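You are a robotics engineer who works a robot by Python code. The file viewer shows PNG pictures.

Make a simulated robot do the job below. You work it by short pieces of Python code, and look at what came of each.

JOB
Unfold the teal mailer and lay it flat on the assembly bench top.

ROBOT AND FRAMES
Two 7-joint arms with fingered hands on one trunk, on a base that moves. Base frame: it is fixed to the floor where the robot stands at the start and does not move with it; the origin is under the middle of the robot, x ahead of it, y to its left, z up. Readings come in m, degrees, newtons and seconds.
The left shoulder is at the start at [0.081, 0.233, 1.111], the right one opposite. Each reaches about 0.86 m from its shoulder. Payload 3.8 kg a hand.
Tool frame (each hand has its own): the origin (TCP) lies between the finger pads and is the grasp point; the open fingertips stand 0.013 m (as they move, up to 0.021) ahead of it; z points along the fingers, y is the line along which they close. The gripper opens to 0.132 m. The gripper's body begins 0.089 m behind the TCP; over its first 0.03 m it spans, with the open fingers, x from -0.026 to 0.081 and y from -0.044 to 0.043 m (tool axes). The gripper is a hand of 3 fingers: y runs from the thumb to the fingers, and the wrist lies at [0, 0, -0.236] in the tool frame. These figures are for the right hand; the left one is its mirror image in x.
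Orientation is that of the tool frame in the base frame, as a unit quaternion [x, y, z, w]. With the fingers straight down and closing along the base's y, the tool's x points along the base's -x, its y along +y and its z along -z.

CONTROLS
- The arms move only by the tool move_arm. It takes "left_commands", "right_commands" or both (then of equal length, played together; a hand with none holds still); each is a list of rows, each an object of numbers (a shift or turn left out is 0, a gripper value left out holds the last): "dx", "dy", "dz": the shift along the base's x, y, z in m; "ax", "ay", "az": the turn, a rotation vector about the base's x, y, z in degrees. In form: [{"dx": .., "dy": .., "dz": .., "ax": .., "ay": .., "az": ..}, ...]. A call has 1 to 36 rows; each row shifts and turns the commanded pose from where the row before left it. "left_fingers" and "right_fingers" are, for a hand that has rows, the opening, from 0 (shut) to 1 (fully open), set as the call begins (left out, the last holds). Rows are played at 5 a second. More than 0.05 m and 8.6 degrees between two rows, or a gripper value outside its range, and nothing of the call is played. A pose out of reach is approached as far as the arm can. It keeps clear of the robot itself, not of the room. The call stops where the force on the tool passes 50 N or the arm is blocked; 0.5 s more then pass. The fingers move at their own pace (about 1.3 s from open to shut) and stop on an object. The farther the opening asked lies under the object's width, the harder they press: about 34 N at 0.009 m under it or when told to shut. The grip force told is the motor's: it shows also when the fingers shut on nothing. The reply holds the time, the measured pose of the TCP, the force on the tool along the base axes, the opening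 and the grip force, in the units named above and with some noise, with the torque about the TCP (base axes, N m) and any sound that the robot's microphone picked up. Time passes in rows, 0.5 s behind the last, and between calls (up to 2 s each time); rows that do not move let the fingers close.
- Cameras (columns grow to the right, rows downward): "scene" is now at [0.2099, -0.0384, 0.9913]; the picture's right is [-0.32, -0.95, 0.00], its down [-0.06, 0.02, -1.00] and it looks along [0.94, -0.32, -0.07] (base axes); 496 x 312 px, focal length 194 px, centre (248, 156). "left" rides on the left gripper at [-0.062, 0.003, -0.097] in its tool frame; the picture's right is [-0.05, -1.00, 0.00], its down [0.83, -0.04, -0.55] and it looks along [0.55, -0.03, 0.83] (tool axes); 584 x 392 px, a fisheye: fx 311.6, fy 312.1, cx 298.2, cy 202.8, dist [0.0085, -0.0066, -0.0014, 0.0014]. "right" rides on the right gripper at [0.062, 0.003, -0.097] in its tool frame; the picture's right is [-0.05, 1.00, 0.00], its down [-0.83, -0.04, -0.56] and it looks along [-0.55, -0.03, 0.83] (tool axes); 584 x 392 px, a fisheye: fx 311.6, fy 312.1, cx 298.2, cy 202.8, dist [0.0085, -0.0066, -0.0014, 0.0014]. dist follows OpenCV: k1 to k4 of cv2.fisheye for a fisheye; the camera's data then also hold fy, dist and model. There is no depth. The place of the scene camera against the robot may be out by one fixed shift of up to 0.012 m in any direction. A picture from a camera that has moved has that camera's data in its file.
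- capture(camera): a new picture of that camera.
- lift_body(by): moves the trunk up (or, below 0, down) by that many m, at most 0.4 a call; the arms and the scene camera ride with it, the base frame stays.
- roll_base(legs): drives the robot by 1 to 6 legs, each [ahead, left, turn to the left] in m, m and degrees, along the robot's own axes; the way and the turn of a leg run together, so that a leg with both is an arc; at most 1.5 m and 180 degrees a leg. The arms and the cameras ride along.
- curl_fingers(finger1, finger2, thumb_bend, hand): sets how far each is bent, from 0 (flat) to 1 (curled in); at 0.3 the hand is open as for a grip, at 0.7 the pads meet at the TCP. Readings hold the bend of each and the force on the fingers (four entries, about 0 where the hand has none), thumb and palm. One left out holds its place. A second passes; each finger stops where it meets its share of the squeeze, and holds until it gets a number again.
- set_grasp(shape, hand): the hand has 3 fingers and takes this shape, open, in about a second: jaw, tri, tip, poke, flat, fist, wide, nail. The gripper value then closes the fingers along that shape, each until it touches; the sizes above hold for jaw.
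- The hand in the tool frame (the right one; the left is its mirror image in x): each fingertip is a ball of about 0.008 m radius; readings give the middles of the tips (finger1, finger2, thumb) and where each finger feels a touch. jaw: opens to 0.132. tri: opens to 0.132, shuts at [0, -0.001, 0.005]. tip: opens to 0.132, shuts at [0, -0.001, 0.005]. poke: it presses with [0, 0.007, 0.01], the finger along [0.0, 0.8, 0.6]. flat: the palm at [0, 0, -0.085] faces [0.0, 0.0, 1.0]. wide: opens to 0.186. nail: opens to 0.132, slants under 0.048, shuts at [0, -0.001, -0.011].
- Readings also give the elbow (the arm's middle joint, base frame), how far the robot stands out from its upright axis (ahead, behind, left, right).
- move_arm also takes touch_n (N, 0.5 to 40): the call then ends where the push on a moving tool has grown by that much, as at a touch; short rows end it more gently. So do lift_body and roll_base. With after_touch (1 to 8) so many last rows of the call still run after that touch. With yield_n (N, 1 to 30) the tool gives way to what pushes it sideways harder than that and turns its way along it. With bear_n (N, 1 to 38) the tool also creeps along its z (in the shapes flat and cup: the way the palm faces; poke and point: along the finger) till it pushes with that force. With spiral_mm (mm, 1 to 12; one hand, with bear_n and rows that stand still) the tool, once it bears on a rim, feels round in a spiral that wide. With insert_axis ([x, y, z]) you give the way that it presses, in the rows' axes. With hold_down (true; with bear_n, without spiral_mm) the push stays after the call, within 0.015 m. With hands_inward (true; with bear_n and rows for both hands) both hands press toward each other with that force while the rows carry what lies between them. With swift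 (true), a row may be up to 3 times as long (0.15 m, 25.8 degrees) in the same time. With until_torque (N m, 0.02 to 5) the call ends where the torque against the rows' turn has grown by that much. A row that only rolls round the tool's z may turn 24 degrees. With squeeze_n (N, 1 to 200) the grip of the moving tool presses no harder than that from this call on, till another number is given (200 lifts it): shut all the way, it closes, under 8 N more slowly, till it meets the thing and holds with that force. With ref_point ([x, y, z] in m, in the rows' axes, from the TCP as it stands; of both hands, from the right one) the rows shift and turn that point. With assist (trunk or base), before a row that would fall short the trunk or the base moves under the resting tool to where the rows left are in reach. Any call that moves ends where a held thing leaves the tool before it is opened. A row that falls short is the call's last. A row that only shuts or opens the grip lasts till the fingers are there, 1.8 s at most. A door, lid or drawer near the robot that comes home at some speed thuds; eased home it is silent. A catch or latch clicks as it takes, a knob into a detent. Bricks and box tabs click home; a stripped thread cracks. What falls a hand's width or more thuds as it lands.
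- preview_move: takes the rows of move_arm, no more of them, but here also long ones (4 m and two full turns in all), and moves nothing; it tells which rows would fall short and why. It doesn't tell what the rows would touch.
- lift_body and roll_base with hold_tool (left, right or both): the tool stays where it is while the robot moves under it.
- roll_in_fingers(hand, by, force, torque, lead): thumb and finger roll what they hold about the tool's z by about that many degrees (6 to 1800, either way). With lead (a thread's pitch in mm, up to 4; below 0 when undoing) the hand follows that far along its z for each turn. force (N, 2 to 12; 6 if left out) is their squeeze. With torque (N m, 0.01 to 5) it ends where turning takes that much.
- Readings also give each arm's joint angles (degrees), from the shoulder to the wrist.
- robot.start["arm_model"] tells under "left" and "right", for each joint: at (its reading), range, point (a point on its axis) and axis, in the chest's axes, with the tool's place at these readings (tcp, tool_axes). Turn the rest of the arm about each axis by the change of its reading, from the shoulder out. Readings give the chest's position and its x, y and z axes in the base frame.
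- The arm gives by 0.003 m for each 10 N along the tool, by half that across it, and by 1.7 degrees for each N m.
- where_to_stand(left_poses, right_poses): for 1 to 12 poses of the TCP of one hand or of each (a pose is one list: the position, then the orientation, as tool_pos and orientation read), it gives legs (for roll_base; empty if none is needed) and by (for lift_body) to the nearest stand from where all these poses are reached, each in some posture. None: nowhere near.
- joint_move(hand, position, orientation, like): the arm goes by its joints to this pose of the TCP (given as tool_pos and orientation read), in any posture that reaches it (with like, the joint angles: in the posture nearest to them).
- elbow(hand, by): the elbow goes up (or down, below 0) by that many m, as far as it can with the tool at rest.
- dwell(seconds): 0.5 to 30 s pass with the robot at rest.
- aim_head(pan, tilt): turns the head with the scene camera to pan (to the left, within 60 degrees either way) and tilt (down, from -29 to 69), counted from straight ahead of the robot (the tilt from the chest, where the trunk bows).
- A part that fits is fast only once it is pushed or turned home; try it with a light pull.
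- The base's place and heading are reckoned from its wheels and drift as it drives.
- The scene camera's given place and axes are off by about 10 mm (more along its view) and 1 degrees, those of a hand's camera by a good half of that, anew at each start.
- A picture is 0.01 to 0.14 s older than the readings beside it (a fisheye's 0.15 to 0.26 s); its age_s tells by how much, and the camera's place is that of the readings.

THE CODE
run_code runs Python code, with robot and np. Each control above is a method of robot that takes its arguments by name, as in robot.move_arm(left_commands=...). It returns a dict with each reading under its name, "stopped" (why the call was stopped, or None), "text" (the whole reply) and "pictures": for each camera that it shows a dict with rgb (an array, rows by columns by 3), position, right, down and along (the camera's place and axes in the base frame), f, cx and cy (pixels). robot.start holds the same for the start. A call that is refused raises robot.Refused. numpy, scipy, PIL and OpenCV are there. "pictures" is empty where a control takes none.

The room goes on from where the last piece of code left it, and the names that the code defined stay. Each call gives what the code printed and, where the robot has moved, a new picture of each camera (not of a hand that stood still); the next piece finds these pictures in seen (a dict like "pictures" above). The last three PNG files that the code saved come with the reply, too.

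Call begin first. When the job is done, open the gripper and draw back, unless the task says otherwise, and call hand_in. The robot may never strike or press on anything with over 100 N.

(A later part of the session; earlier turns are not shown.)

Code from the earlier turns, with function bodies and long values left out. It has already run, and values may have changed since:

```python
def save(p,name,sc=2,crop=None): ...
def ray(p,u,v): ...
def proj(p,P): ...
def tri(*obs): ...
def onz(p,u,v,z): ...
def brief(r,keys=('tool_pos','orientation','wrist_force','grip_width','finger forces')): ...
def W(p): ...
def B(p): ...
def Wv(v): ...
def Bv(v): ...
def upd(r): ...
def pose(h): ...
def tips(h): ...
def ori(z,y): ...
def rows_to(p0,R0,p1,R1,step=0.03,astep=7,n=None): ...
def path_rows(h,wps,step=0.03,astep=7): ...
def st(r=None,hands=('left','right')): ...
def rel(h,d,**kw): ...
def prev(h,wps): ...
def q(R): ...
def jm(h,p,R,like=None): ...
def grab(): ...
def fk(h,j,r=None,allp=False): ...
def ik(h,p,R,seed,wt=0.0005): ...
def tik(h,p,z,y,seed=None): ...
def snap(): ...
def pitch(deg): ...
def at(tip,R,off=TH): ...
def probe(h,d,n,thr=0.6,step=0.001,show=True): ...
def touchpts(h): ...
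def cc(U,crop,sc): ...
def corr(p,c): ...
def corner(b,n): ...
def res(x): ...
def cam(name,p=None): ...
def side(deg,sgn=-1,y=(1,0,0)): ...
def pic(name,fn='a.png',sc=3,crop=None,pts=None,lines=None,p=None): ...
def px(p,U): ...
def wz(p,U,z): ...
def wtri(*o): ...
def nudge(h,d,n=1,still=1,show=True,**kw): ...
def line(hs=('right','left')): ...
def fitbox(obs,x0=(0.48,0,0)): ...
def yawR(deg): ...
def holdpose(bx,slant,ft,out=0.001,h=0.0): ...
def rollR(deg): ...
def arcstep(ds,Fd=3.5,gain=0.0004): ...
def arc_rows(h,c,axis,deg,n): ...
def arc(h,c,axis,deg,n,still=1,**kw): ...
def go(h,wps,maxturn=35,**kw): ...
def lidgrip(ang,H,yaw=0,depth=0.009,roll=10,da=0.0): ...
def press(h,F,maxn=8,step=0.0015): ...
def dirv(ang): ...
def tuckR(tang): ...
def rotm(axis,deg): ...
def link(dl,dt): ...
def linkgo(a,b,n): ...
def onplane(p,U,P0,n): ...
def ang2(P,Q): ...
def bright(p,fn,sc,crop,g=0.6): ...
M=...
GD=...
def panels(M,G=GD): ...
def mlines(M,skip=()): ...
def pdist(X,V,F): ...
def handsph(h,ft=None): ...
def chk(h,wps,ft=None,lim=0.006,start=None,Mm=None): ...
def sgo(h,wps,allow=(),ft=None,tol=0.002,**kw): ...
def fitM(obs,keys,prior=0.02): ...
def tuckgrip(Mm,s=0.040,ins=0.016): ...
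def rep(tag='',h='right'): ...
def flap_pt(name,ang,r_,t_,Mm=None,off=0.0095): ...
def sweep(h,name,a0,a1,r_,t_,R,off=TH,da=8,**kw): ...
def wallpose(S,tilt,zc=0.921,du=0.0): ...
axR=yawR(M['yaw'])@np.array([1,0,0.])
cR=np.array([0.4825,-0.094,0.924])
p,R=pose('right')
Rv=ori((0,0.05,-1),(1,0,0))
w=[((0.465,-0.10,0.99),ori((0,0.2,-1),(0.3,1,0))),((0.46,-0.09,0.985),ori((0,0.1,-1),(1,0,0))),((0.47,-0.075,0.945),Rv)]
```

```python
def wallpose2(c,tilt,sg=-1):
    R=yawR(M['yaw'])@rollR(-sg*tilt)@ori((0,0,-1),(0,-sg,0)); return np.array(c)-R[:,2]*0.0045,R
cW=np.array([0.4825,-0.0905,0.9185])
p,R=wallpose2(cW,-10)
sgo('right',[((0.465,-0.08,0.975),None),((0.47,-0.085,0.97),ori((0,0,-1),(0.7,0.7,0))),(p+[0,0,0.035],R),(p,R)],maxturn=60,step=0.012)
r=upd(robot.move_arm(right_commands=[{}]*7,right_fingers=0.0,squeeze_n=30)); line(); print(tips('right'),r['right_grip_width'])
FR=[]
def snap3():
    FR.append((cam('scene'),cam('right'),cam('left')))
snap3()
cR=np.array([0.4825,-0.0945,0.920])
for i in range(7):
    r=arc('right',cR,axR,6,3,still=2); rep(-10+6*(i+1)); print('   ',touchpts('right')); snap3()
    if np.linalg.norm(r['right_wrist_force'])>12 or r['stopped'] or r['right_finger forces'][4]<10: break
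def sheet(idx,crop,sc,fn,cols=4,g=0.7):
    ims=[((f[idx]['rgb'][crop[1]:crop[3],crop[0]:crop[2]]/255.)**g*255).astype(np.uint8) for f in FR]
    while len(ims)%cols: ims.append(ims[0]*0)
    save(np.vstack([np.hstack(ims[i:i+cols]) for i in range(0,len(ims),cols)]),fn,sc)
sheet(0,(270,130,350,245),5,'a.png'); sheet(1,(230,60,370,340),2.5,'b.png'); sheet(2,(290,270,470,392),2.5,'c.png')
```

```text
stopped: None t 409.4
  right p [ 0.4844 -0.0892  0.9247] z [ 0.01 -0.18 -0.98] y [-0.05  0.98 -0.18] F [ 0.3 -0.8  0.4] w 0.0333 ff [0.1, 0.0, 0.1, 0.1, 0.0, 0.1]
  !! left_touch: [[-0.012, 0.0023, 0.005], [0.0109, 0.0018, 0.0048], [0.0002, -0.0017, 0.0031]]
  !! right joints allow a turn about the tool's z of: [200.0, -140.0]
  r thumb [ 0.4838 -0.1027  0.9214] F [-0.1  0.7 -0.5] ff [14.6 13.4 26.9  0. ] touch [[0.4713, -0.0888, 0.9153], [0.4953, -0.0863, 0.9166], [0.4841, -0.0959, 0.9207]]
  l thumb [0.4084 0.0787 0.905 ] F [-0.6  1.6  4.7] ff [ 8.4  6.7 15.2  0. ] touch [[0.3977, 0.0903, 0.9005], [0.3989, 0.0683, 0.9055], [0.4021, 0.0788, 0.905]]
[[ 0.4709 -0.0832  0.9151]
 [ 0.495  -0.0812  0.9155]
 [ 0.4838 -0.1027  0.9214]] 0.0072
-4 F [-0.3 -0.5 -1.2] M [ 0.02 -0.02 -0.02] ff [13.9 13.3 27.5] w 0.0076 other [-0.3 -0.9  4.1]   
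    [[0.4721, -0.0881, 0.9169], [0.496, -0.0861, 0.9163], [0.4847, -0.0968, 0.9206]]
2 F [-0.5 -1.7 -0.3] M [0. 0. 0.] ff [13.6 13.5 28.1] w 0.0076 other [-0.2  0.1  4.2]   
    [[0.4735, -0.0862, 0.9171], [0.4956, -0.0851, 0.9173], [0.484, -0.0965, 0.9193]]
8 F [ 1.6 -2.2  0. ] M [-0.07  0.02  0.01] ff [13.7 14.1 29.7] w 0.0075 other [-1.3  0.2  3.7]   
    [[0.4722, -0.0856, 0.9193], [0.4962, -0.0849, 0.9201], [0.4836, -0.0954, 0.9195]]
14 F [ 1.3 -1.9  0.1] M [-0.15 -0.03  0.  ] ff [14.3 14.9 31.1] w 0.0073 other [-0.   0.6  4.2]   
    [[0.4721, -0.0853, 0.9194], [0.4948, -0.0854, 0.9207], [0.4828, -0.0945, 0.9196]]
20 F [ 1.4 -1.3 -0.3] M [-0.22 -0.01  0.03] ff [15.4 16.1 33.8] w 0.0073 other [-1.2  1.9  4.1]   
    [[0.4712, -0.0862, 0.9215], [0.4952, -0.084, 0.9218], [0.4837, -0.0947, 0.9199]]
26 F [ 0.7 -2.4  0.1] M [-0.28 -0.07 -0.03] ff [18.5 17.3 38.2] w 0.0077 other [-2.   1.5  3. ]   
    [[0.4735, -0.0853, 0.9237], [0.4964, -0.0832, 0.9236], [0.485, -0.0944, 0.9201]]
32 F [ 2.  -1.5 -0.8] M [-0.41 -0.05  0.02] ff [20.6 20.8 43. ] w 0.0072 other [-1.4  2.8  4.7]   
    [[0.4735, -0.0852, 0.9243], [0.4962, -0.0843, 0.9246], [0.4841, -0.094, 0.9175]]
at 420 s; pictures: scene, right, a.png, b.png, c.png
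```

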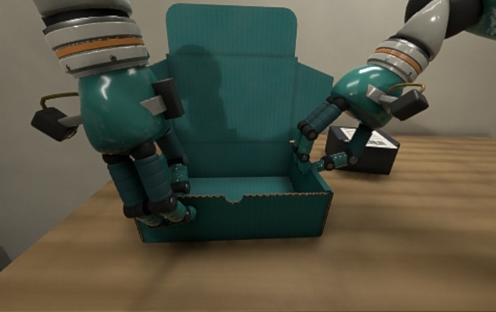

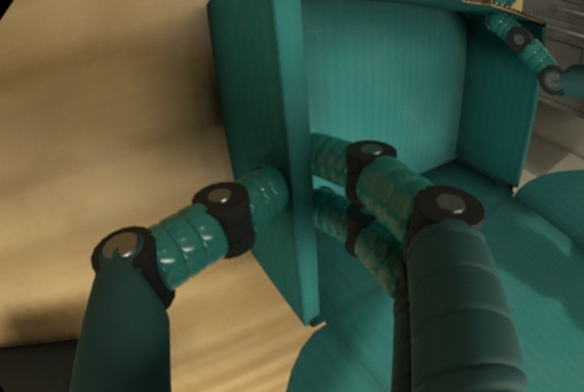

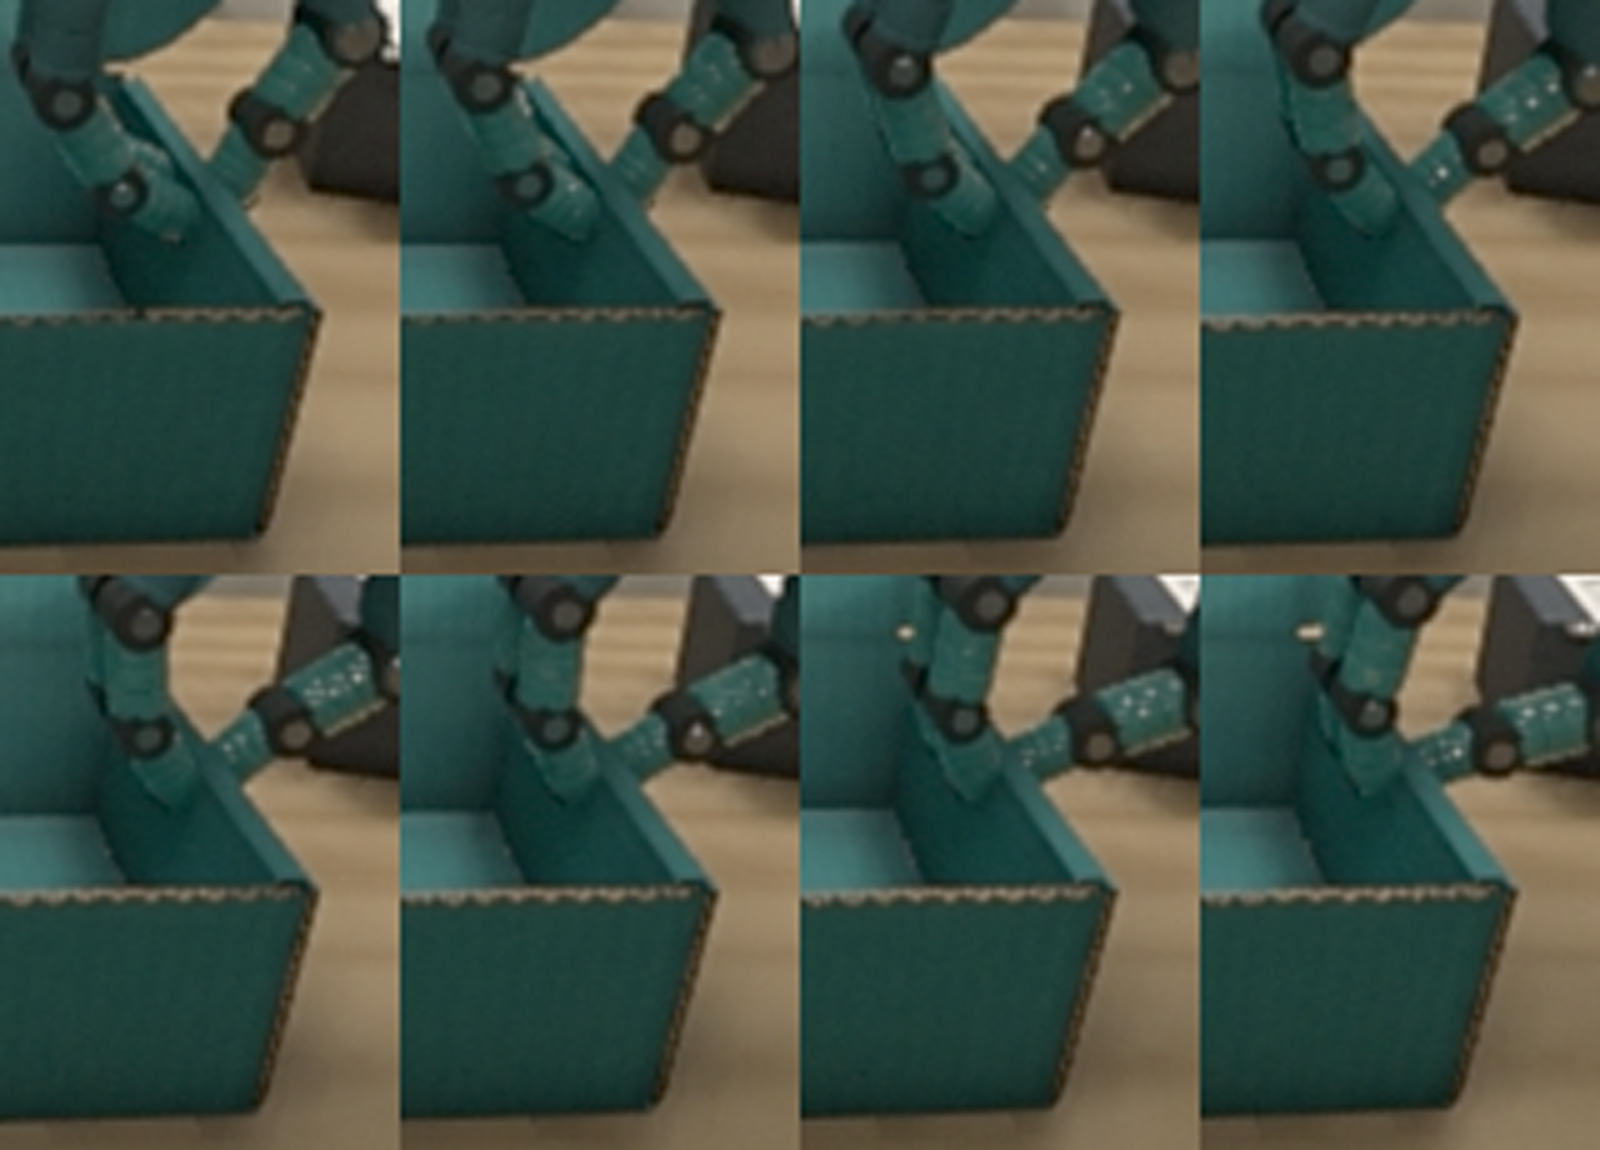

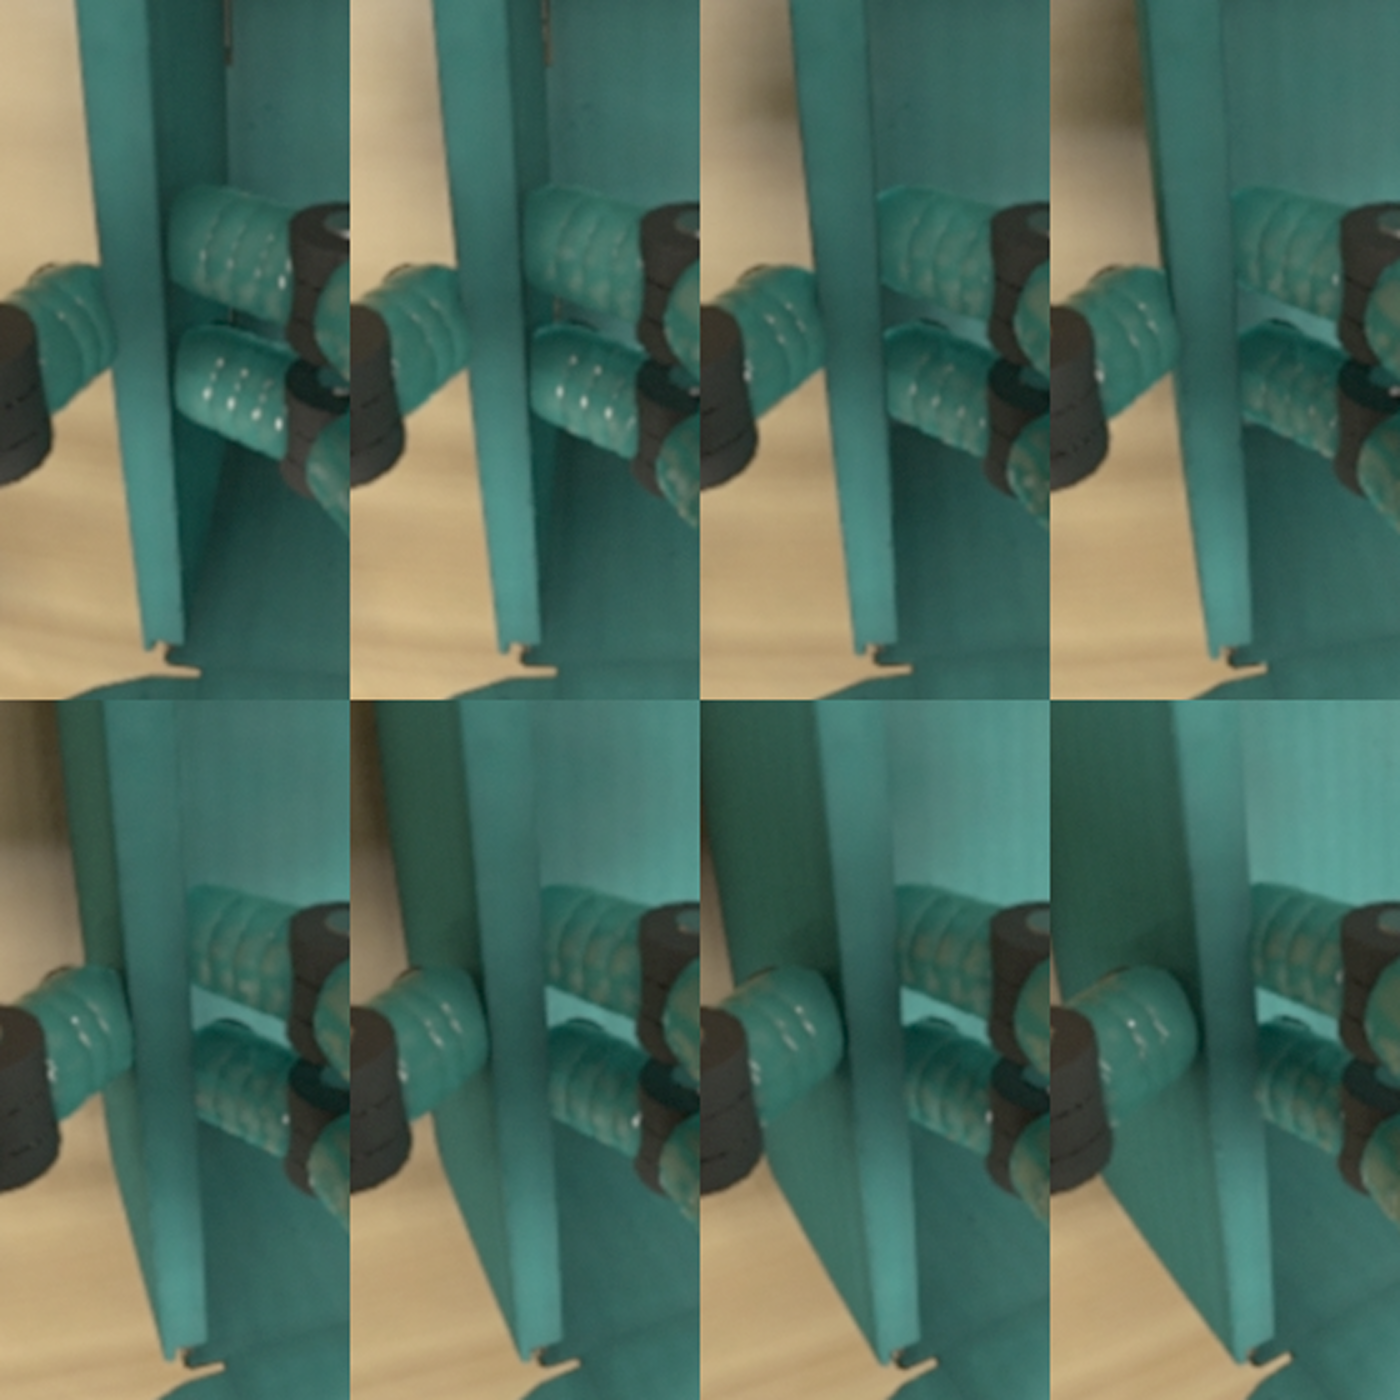

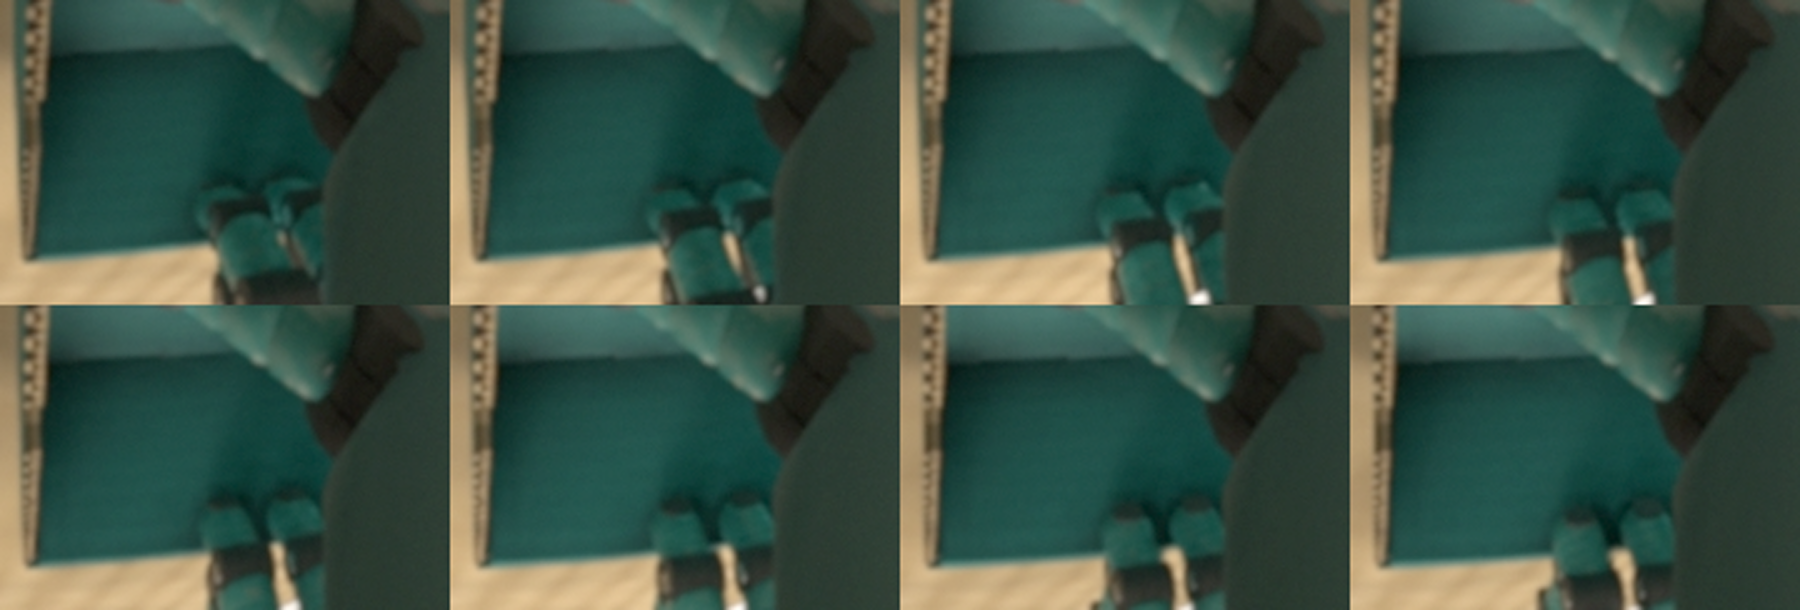

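```python
FR=[]; snap3()
for i in range(4):
    r=arc('right',cR,axR,4,2,still=2); rep(32+4*(i+1)); print('   ',touchpts('right')); snap3()
    if np.linalg.norm(r['right_wrist_force'])>12 or r['stopped'] or r['right_finger forces'][4]<10 or r['right_finger forces'][4]>55: break
sheet(0,(250,130,350,245),5,'a.png',cols=3); sheet(1,(200,60,400,340),2.5,'b.png',cols=3); sheet(2,(290,270,470,392),3,'c.png',cols=3)
```

```text
36 F [ 0.2 -2.3  1.2] M [-0.55 -0.07  0.01] ff [22.4 22.3 47. ] w 0.0074 other [-0.6  2.4  3.2]   
    [[0.4724, -0.0864, 0.9243], [0.4947, -0.0845, 0.9251], [0.4833, -0.0943, 0.9171]]
40 F [ 0.8 -2.4  0.4] M [-0.82 -0.07  0.06] ff [25.1 24.9 52.6] w 0.0069 other [-0.7  2.3  4.1]   
    [[0.4724, -0.0851, 0.9265], [0.4958, -0.0848, 0.9266], [0.4827, -0.0946, 0.9145]]
44 F [ 2.2 -1.1  4.2] M [-0.35  0.06  0.02] ff [16.1 14.6 31.7] w 0.0067 other [-0.9  2.6  4.6]   
    [[0.4721, -0.0891, 0.9272], [0.4965, -0.0889, 0.9281], [0.4828, -0.0939, 0.9153]]
48 F [ 1.2 -4.8  6.1] M [-0.47  0.01  0.06] ff [15.7 14.1 32. ] w 0.0074 other [-0.8  3.7  3.9]   
    [[0.4728, -0.0902, 0.9293], [0.4965, -0.0891, 0.9285], [0.4831, -0.0959, 0.9126]]
at 425 s; pictures: scene, right, a.png, b.png, c.png
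```

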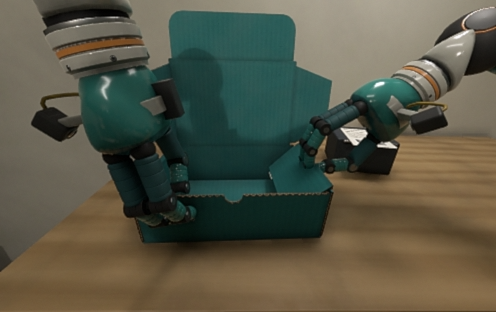

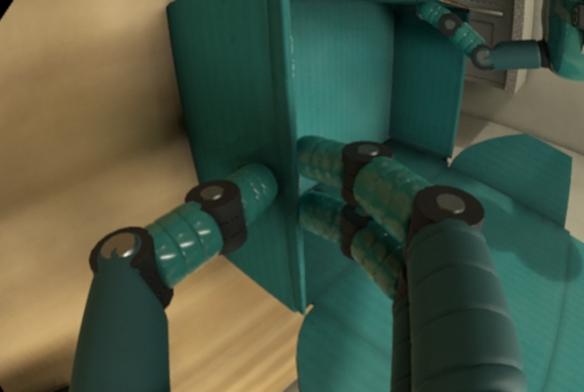

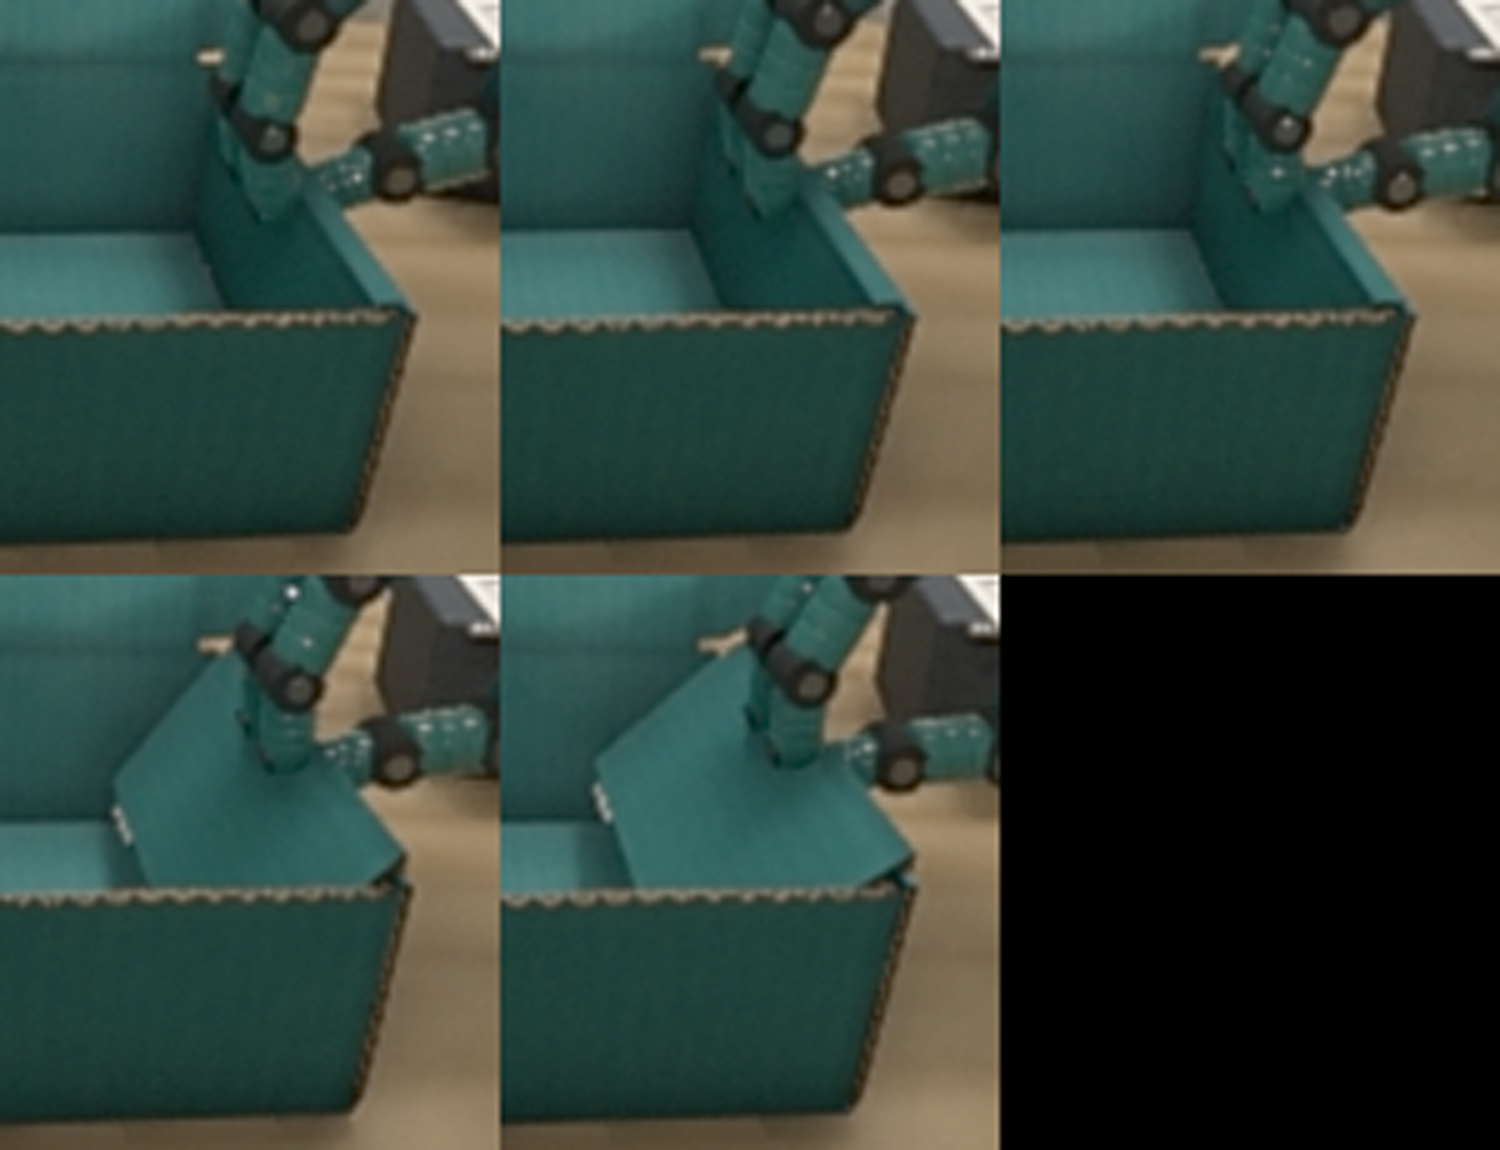

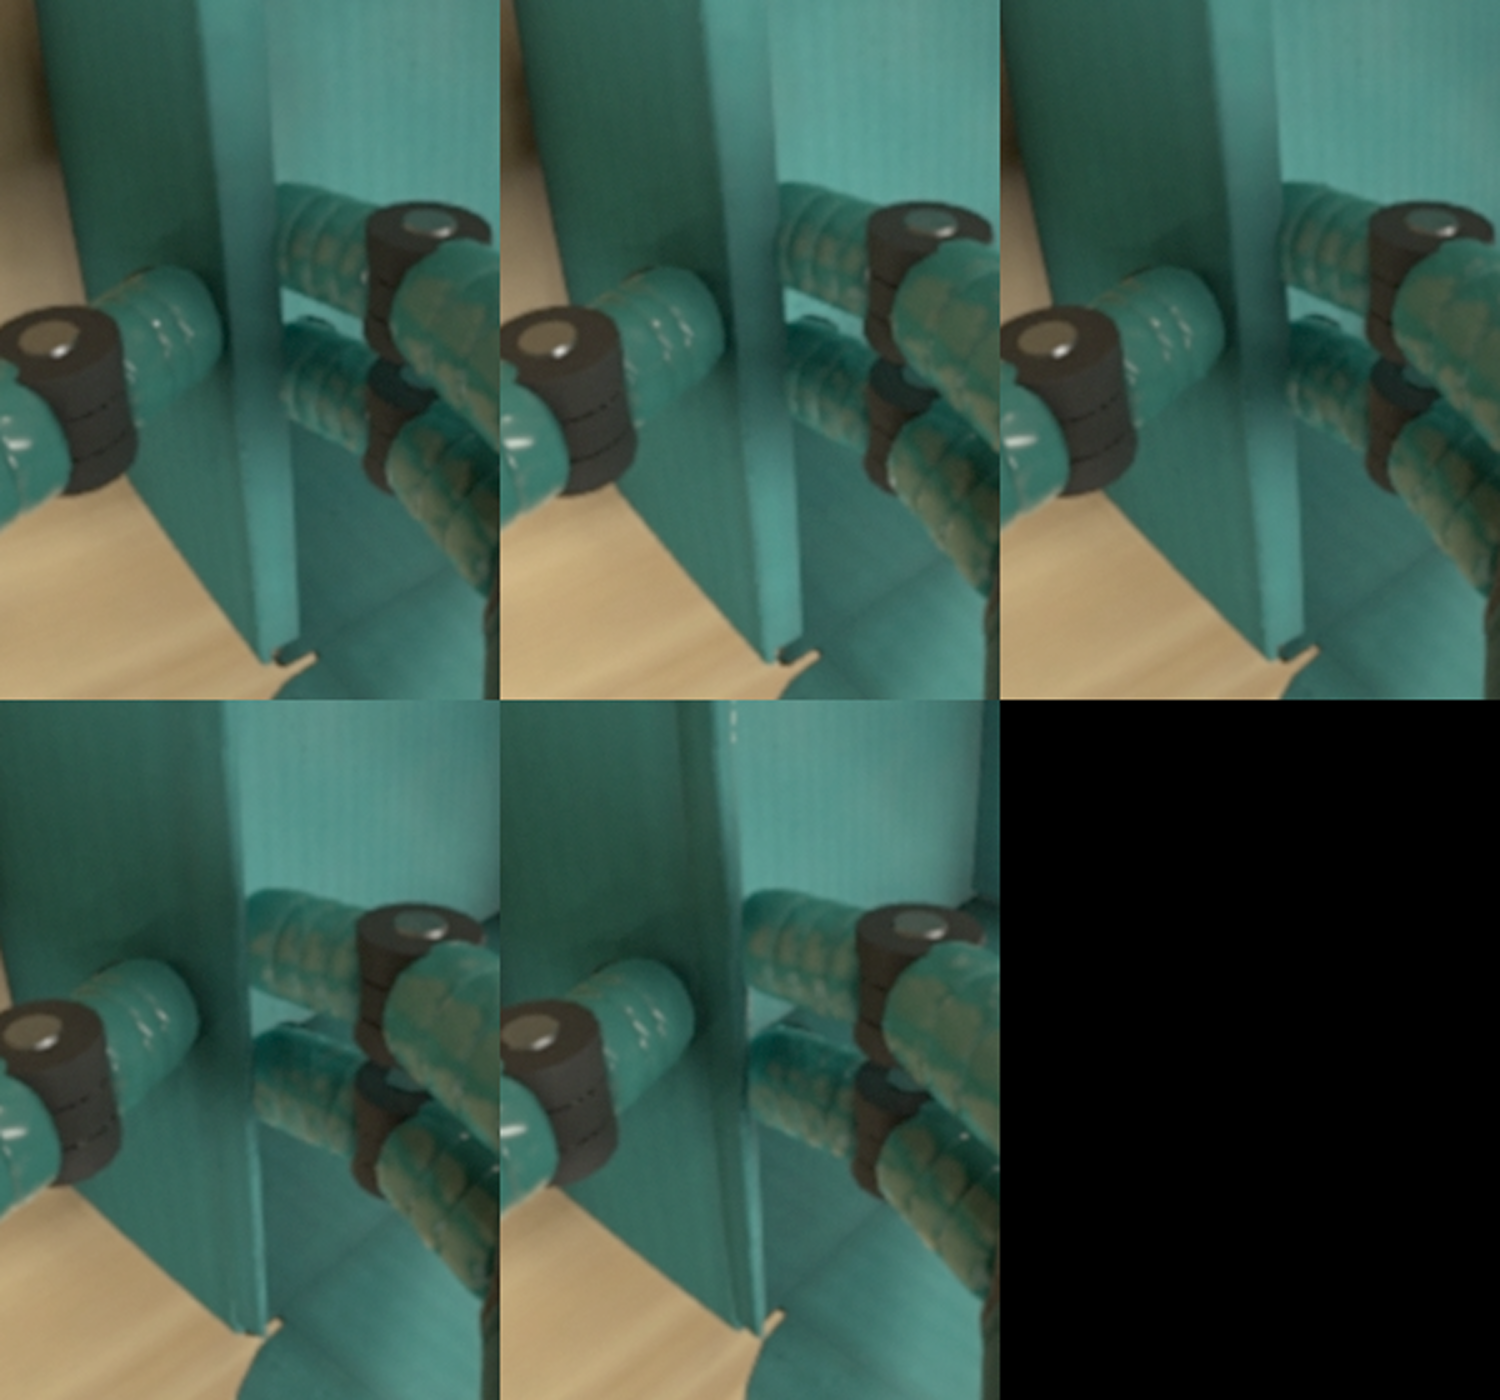

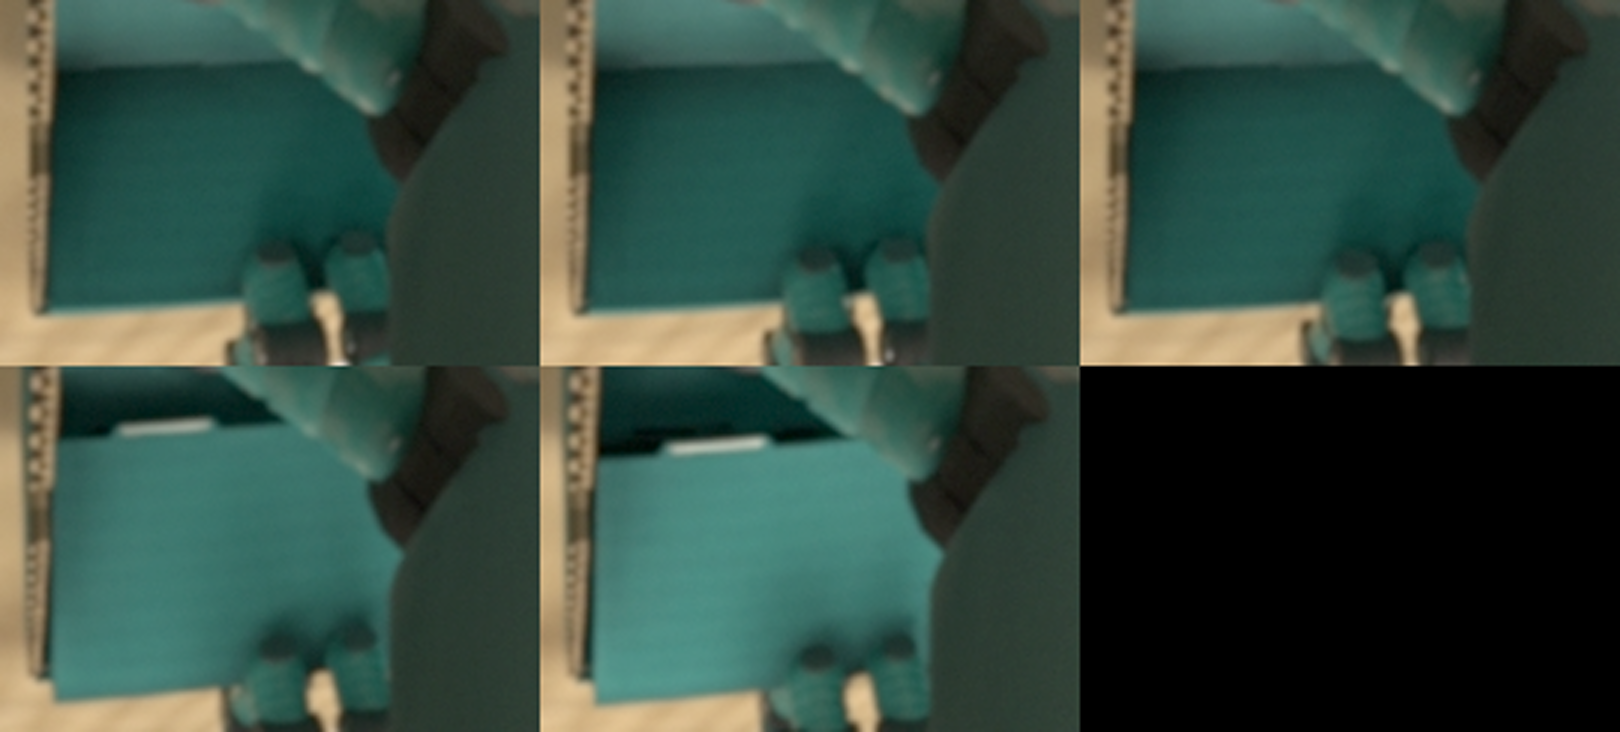

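```python
r=upd(robot.move_arm(right_commands=[{}]*6,right_fingers=0.3)); line()
p,R=pose('right'); go('right',[(p-R[:,2]*0.025+[0,0,0.02],None)],step=0.01,quiet=True)
go('right',[((0.47,-0.07,1.0),ori((0,0,-1),(0,1,0)))],maxturn=60,step=0.015,fingers=1.0)
pa=pic('scene','a.png',5,(200,100,400,260))
pb=bright(cam('right'),'b.png',2,(0,0,584,392),g=0.7)
pc=bright(cam('left'),'c.png',4,(280,230,500,392),g=0.7)
```

```text
r thumb [ 0.4864 -0.1124  0.9064] F [-0.7 -0.  -0.7] ff [0. 0. 0. 0.] touch None
  l thumb [0.4083 0.0801 0.9043] F [-0.2  1.1  3.1] ff [ 8.6  6.7 14.8  0.1] touch [[0.3992, 0.0922, 0.9002], [0.3991, 0.0688, 0.9043], [0.4019, 0.0802, 0.9039]]
stopped: None t 431.1
  right p [ 0.4706 -0.0693  1.0011] z [-0. -0. -1.] y [ 0.  1. -0.] F [-0.4 -0.3 -0.1] w 0.1313 ff [0.0, 0.1, 0.0, 0.0, 0.0, 0.0]
  !! left_touch: [[-0.0119, 0.002, 0.0051], [0.0109, 0.0014, 0.005], [-0.0004, -0.0024, 0.003]]
  !! right joints allow a turn about the tool's z of: [190.0, -150.0]
at 431 s; pictures: scene, right, a.png, b.png, c.png
```

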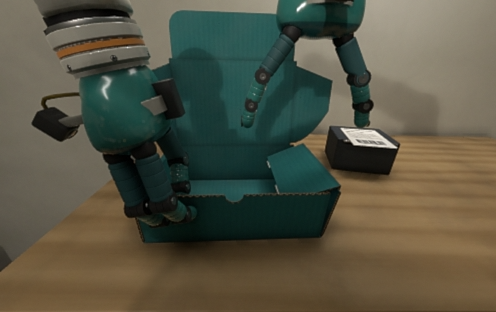

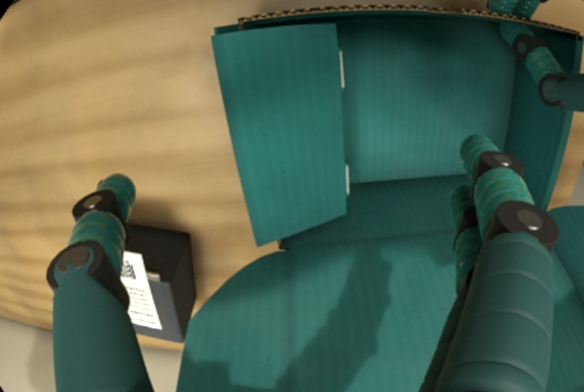

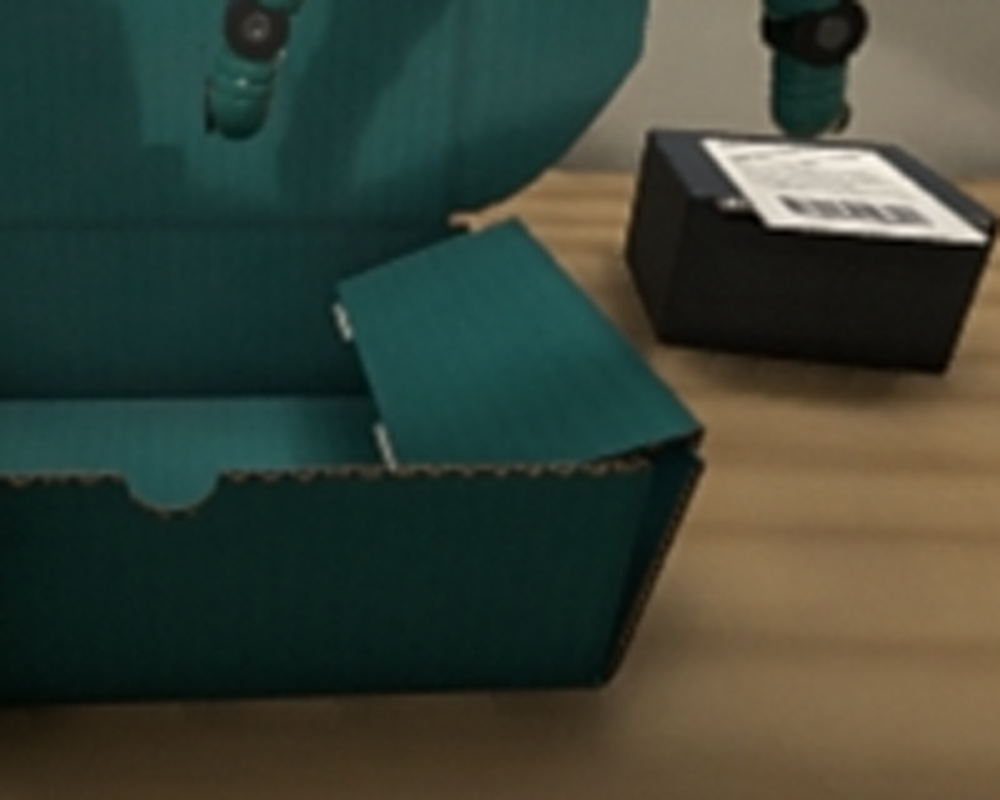

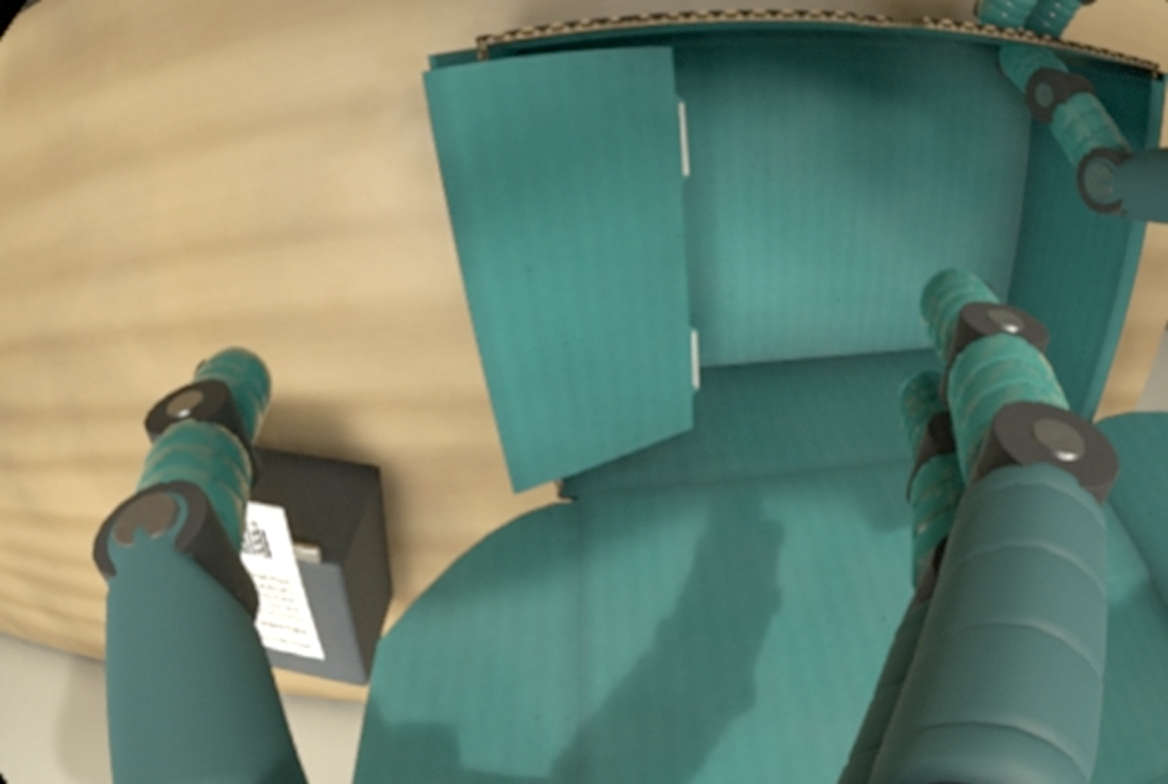

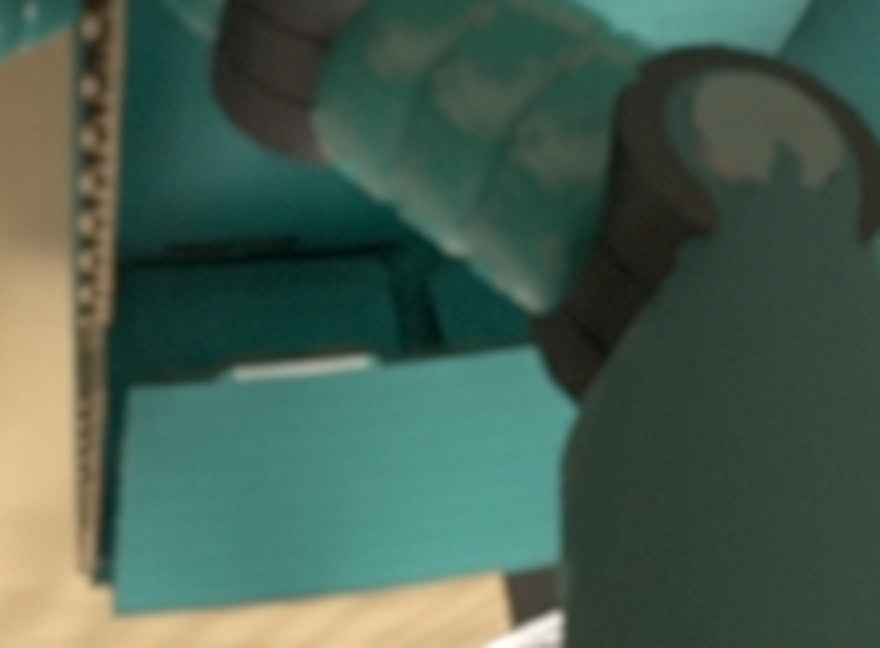

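```python
M.update(sideR=82,spR=10,inR=110)
for k in('sideR','spR','inR'): print(k,panels(M)[k][0].round(3).tolist())
fitM([(pa,'sideR',0,(603,683)),(pa,'sideR',1,(699,461)),(pa,'inR',0,(701,432)),(pa,'inR',3,(517,221)),(pa,'inR',2,(337,287)),(pa,'front',(1,2),(300,474)),(pa,'front',(1,2),(50,480)),
(pb,'sideR',1,(434,56)),(pb,'inR',0,(428,74)),(pb,'inR',3,(516,490)),(pb,'inR',2,(693,428)),(pb,'inR',1,(672,47)),(pb,'front',2,(482,40))],['a','l','yaw','sideR','spR','inR','hi','sp','wf'],prior=0.05)
pb=pic('right','b.png',2,lines=mlines(M,('eFL','eBL','inL')))
```

```text
sideR [[0.41, -0.097, 0.852], [0.41, -0.108, 0.923], [0.559, -0.099, 0.923], [0.558, -0.089, 0.852]]
spR [[0.415, -0.107, 0.923], [0.415, -0.107, 0.93], [0.554, -0.099, 0.93], [0.554, -0.1, 0.923]]
inR [[0.416, -0.107, 0.93], [0.412, -0.042, 0.904], [0.55, -0.035, 0.904], [0.553, -0.099, 0.93]]
{'a': 0.477, 'l': 0.024, 'yaw': 3.2458, 'sideR': 80.2882, 'spR': 8.9126, 'inR': 112.7273, 'hi': 0.0708, 'sp': 0.0095, 'wf': 0.1141} res [ 0.4  2.   1.6  2.   0.8 -1.5  0.8 -0.7  0.5 -0.5  0.9  1.1  0.5 -1.7
  0.5 -0.1 -0.  -1.5  0.1 -0.3 -0.1 -3.   1.1  6.2]
at 431 s; pictures: b.png
```

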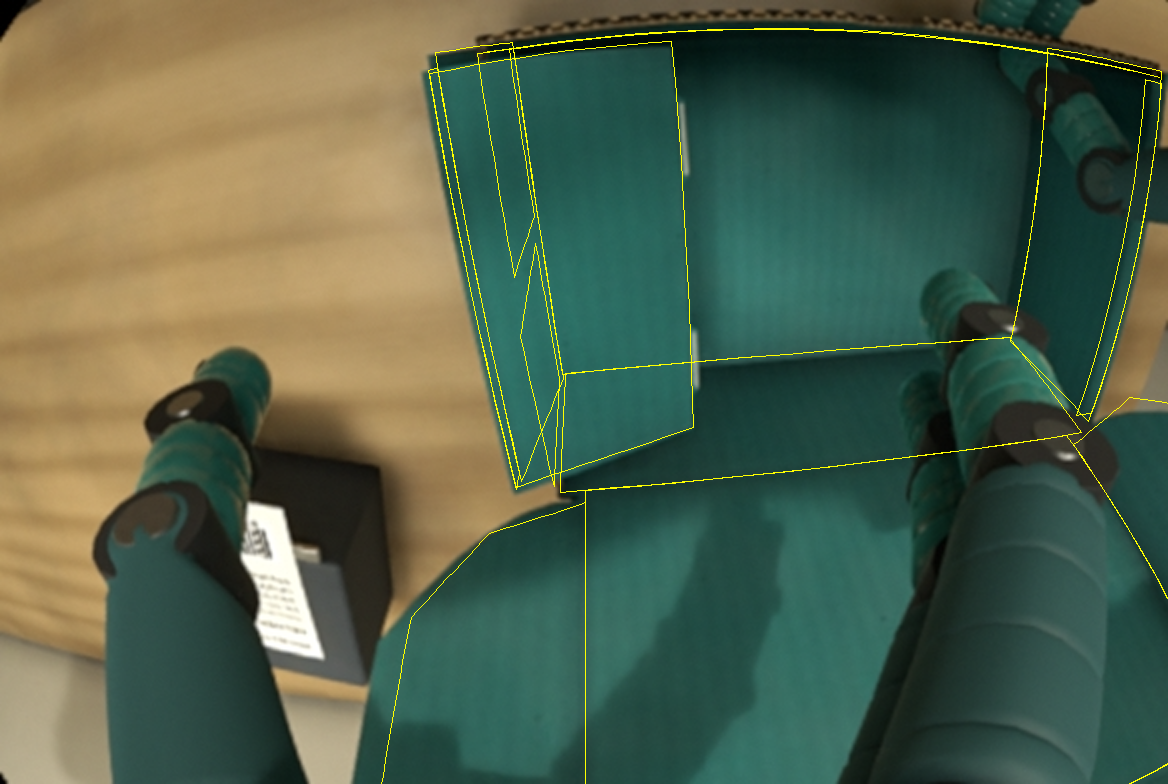

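```python
GD['sp']=0.0078; GD['wf']=0.1105; GD['hi']=0.072
go('right',[((0.47,-0.06,1.02),None)],quiet=True)
upd(robot.curl_fingers(finger1=0.83,finger2=0.83,thumb_bend=0.05,hand='right')); r=upd(robot.dwell(seconds=1.5))
print(r['right_fingertips'],r['right_bend'])
S,N=handsph('right');p,R=pose('right')
pa=pic('scene','a.png',5,(230,0,420,200),pts=p+S[:,:3]@R.T)
```

```text
[[0.0123, -0.0124, -0.0137], [-0.012, -0.0124, -0.0132], [0.0, -0.0936, -0.0083]] [0.83, 0.83, 0.0]
at 434 s; pictures: scene, right, a.png
```

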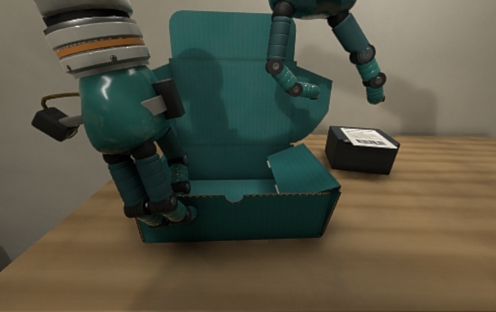

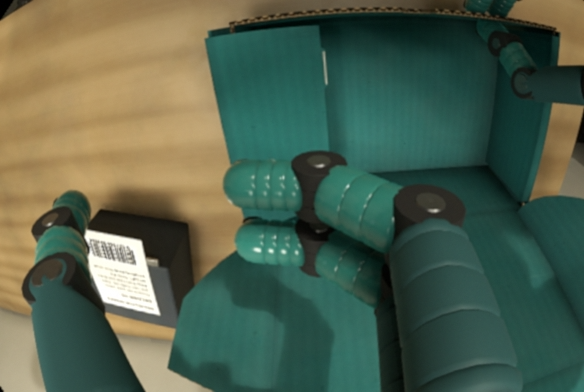

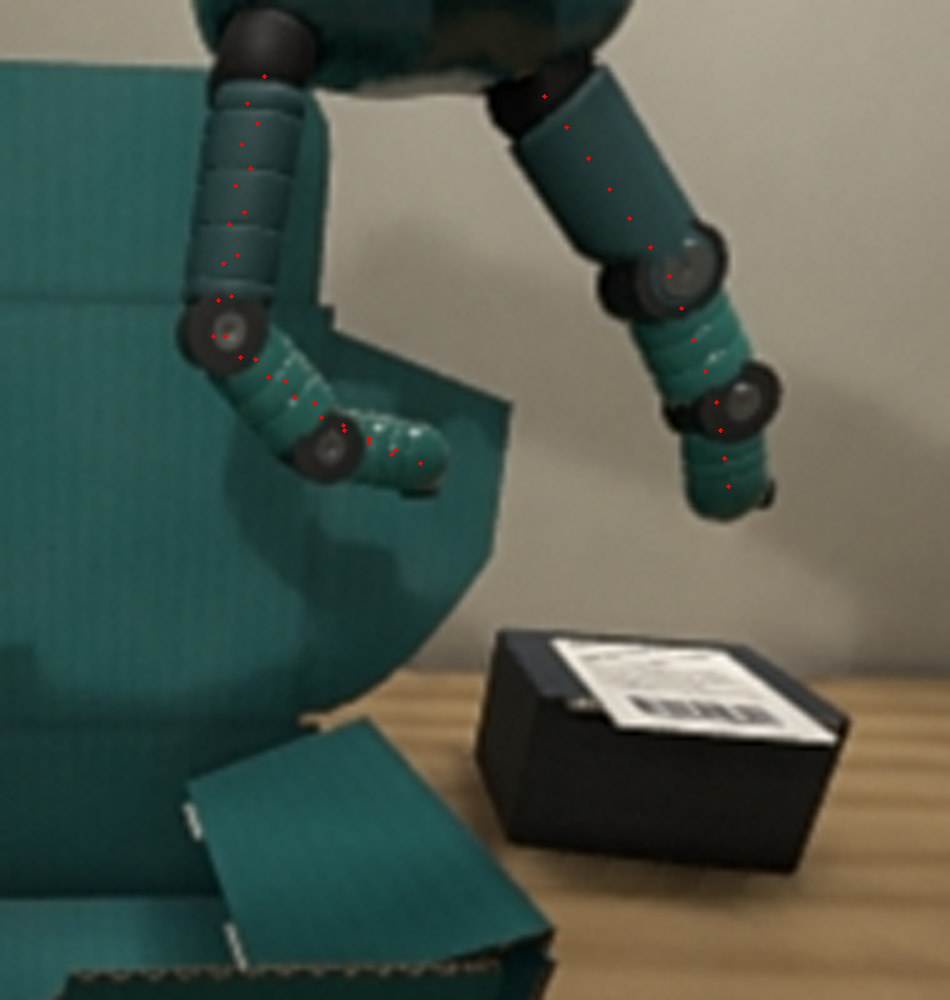

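```python
upd(robot.set_grasp(shape='jaw',hand='right'))
r=upd(robot.move_arm(right_commands=[{}]*5,right_fingers=0.72,squeeze_n=5))
def acrossgrip(Mm,S='R',depth=0.003):
    V,F=panels(Mm)['in'+S]; c=F[0]+F[1]*0.0355+F[3]*depth
    R=ori(F[3],F[1]); return c-R[:,2]*0.005,R
p,R=acrossgrip(M); print(p,R)
w=[(p-R[:,2]*0.04+[0,-0.005,0],R),(p,R)]
print(chk('right',w,lim=0.02))
sgo('right',w,step=0.012)
pb=pic('right','b.png',2,pts=tips('right'))
```

```text
[ 0.4823 -0.07    0.9194] [[-0.9984 -0.0525  0.0211]
 [-0.0566  0.9262 -0.3728]
 [-0.     -0.3734 -0.9277]]
{'inR': (0.0086, 'tip0', 'wp1 0.83'), 'spR': (0.0115, 'tip2', 'wp1 1.00'), 'sideR': (0.0147, 'tip2', 'wp1 1.00')}
stopped: None t 439.7
  right p [ 0.4839 -0.0707  0.9191] z [ 0.02 -0.37 -0.93] y [-0.05  0.93 -0.37] F [0.2 0.2 0.7] w 0.0955 ff [0.0, 0.1, 0.0, 0.1, 0.0, 0.1]
  !! left_touch: [[-0.0127, 0.0017, 0.0042], [0.0101, 0.0008, 0.0043], [-0.0003, -0.0024, 0.0036]]
  !! right joints allow a turn about the tool's z of: [200.0, -150.0]
at 440 s; pictures: scene, right, b.png
```

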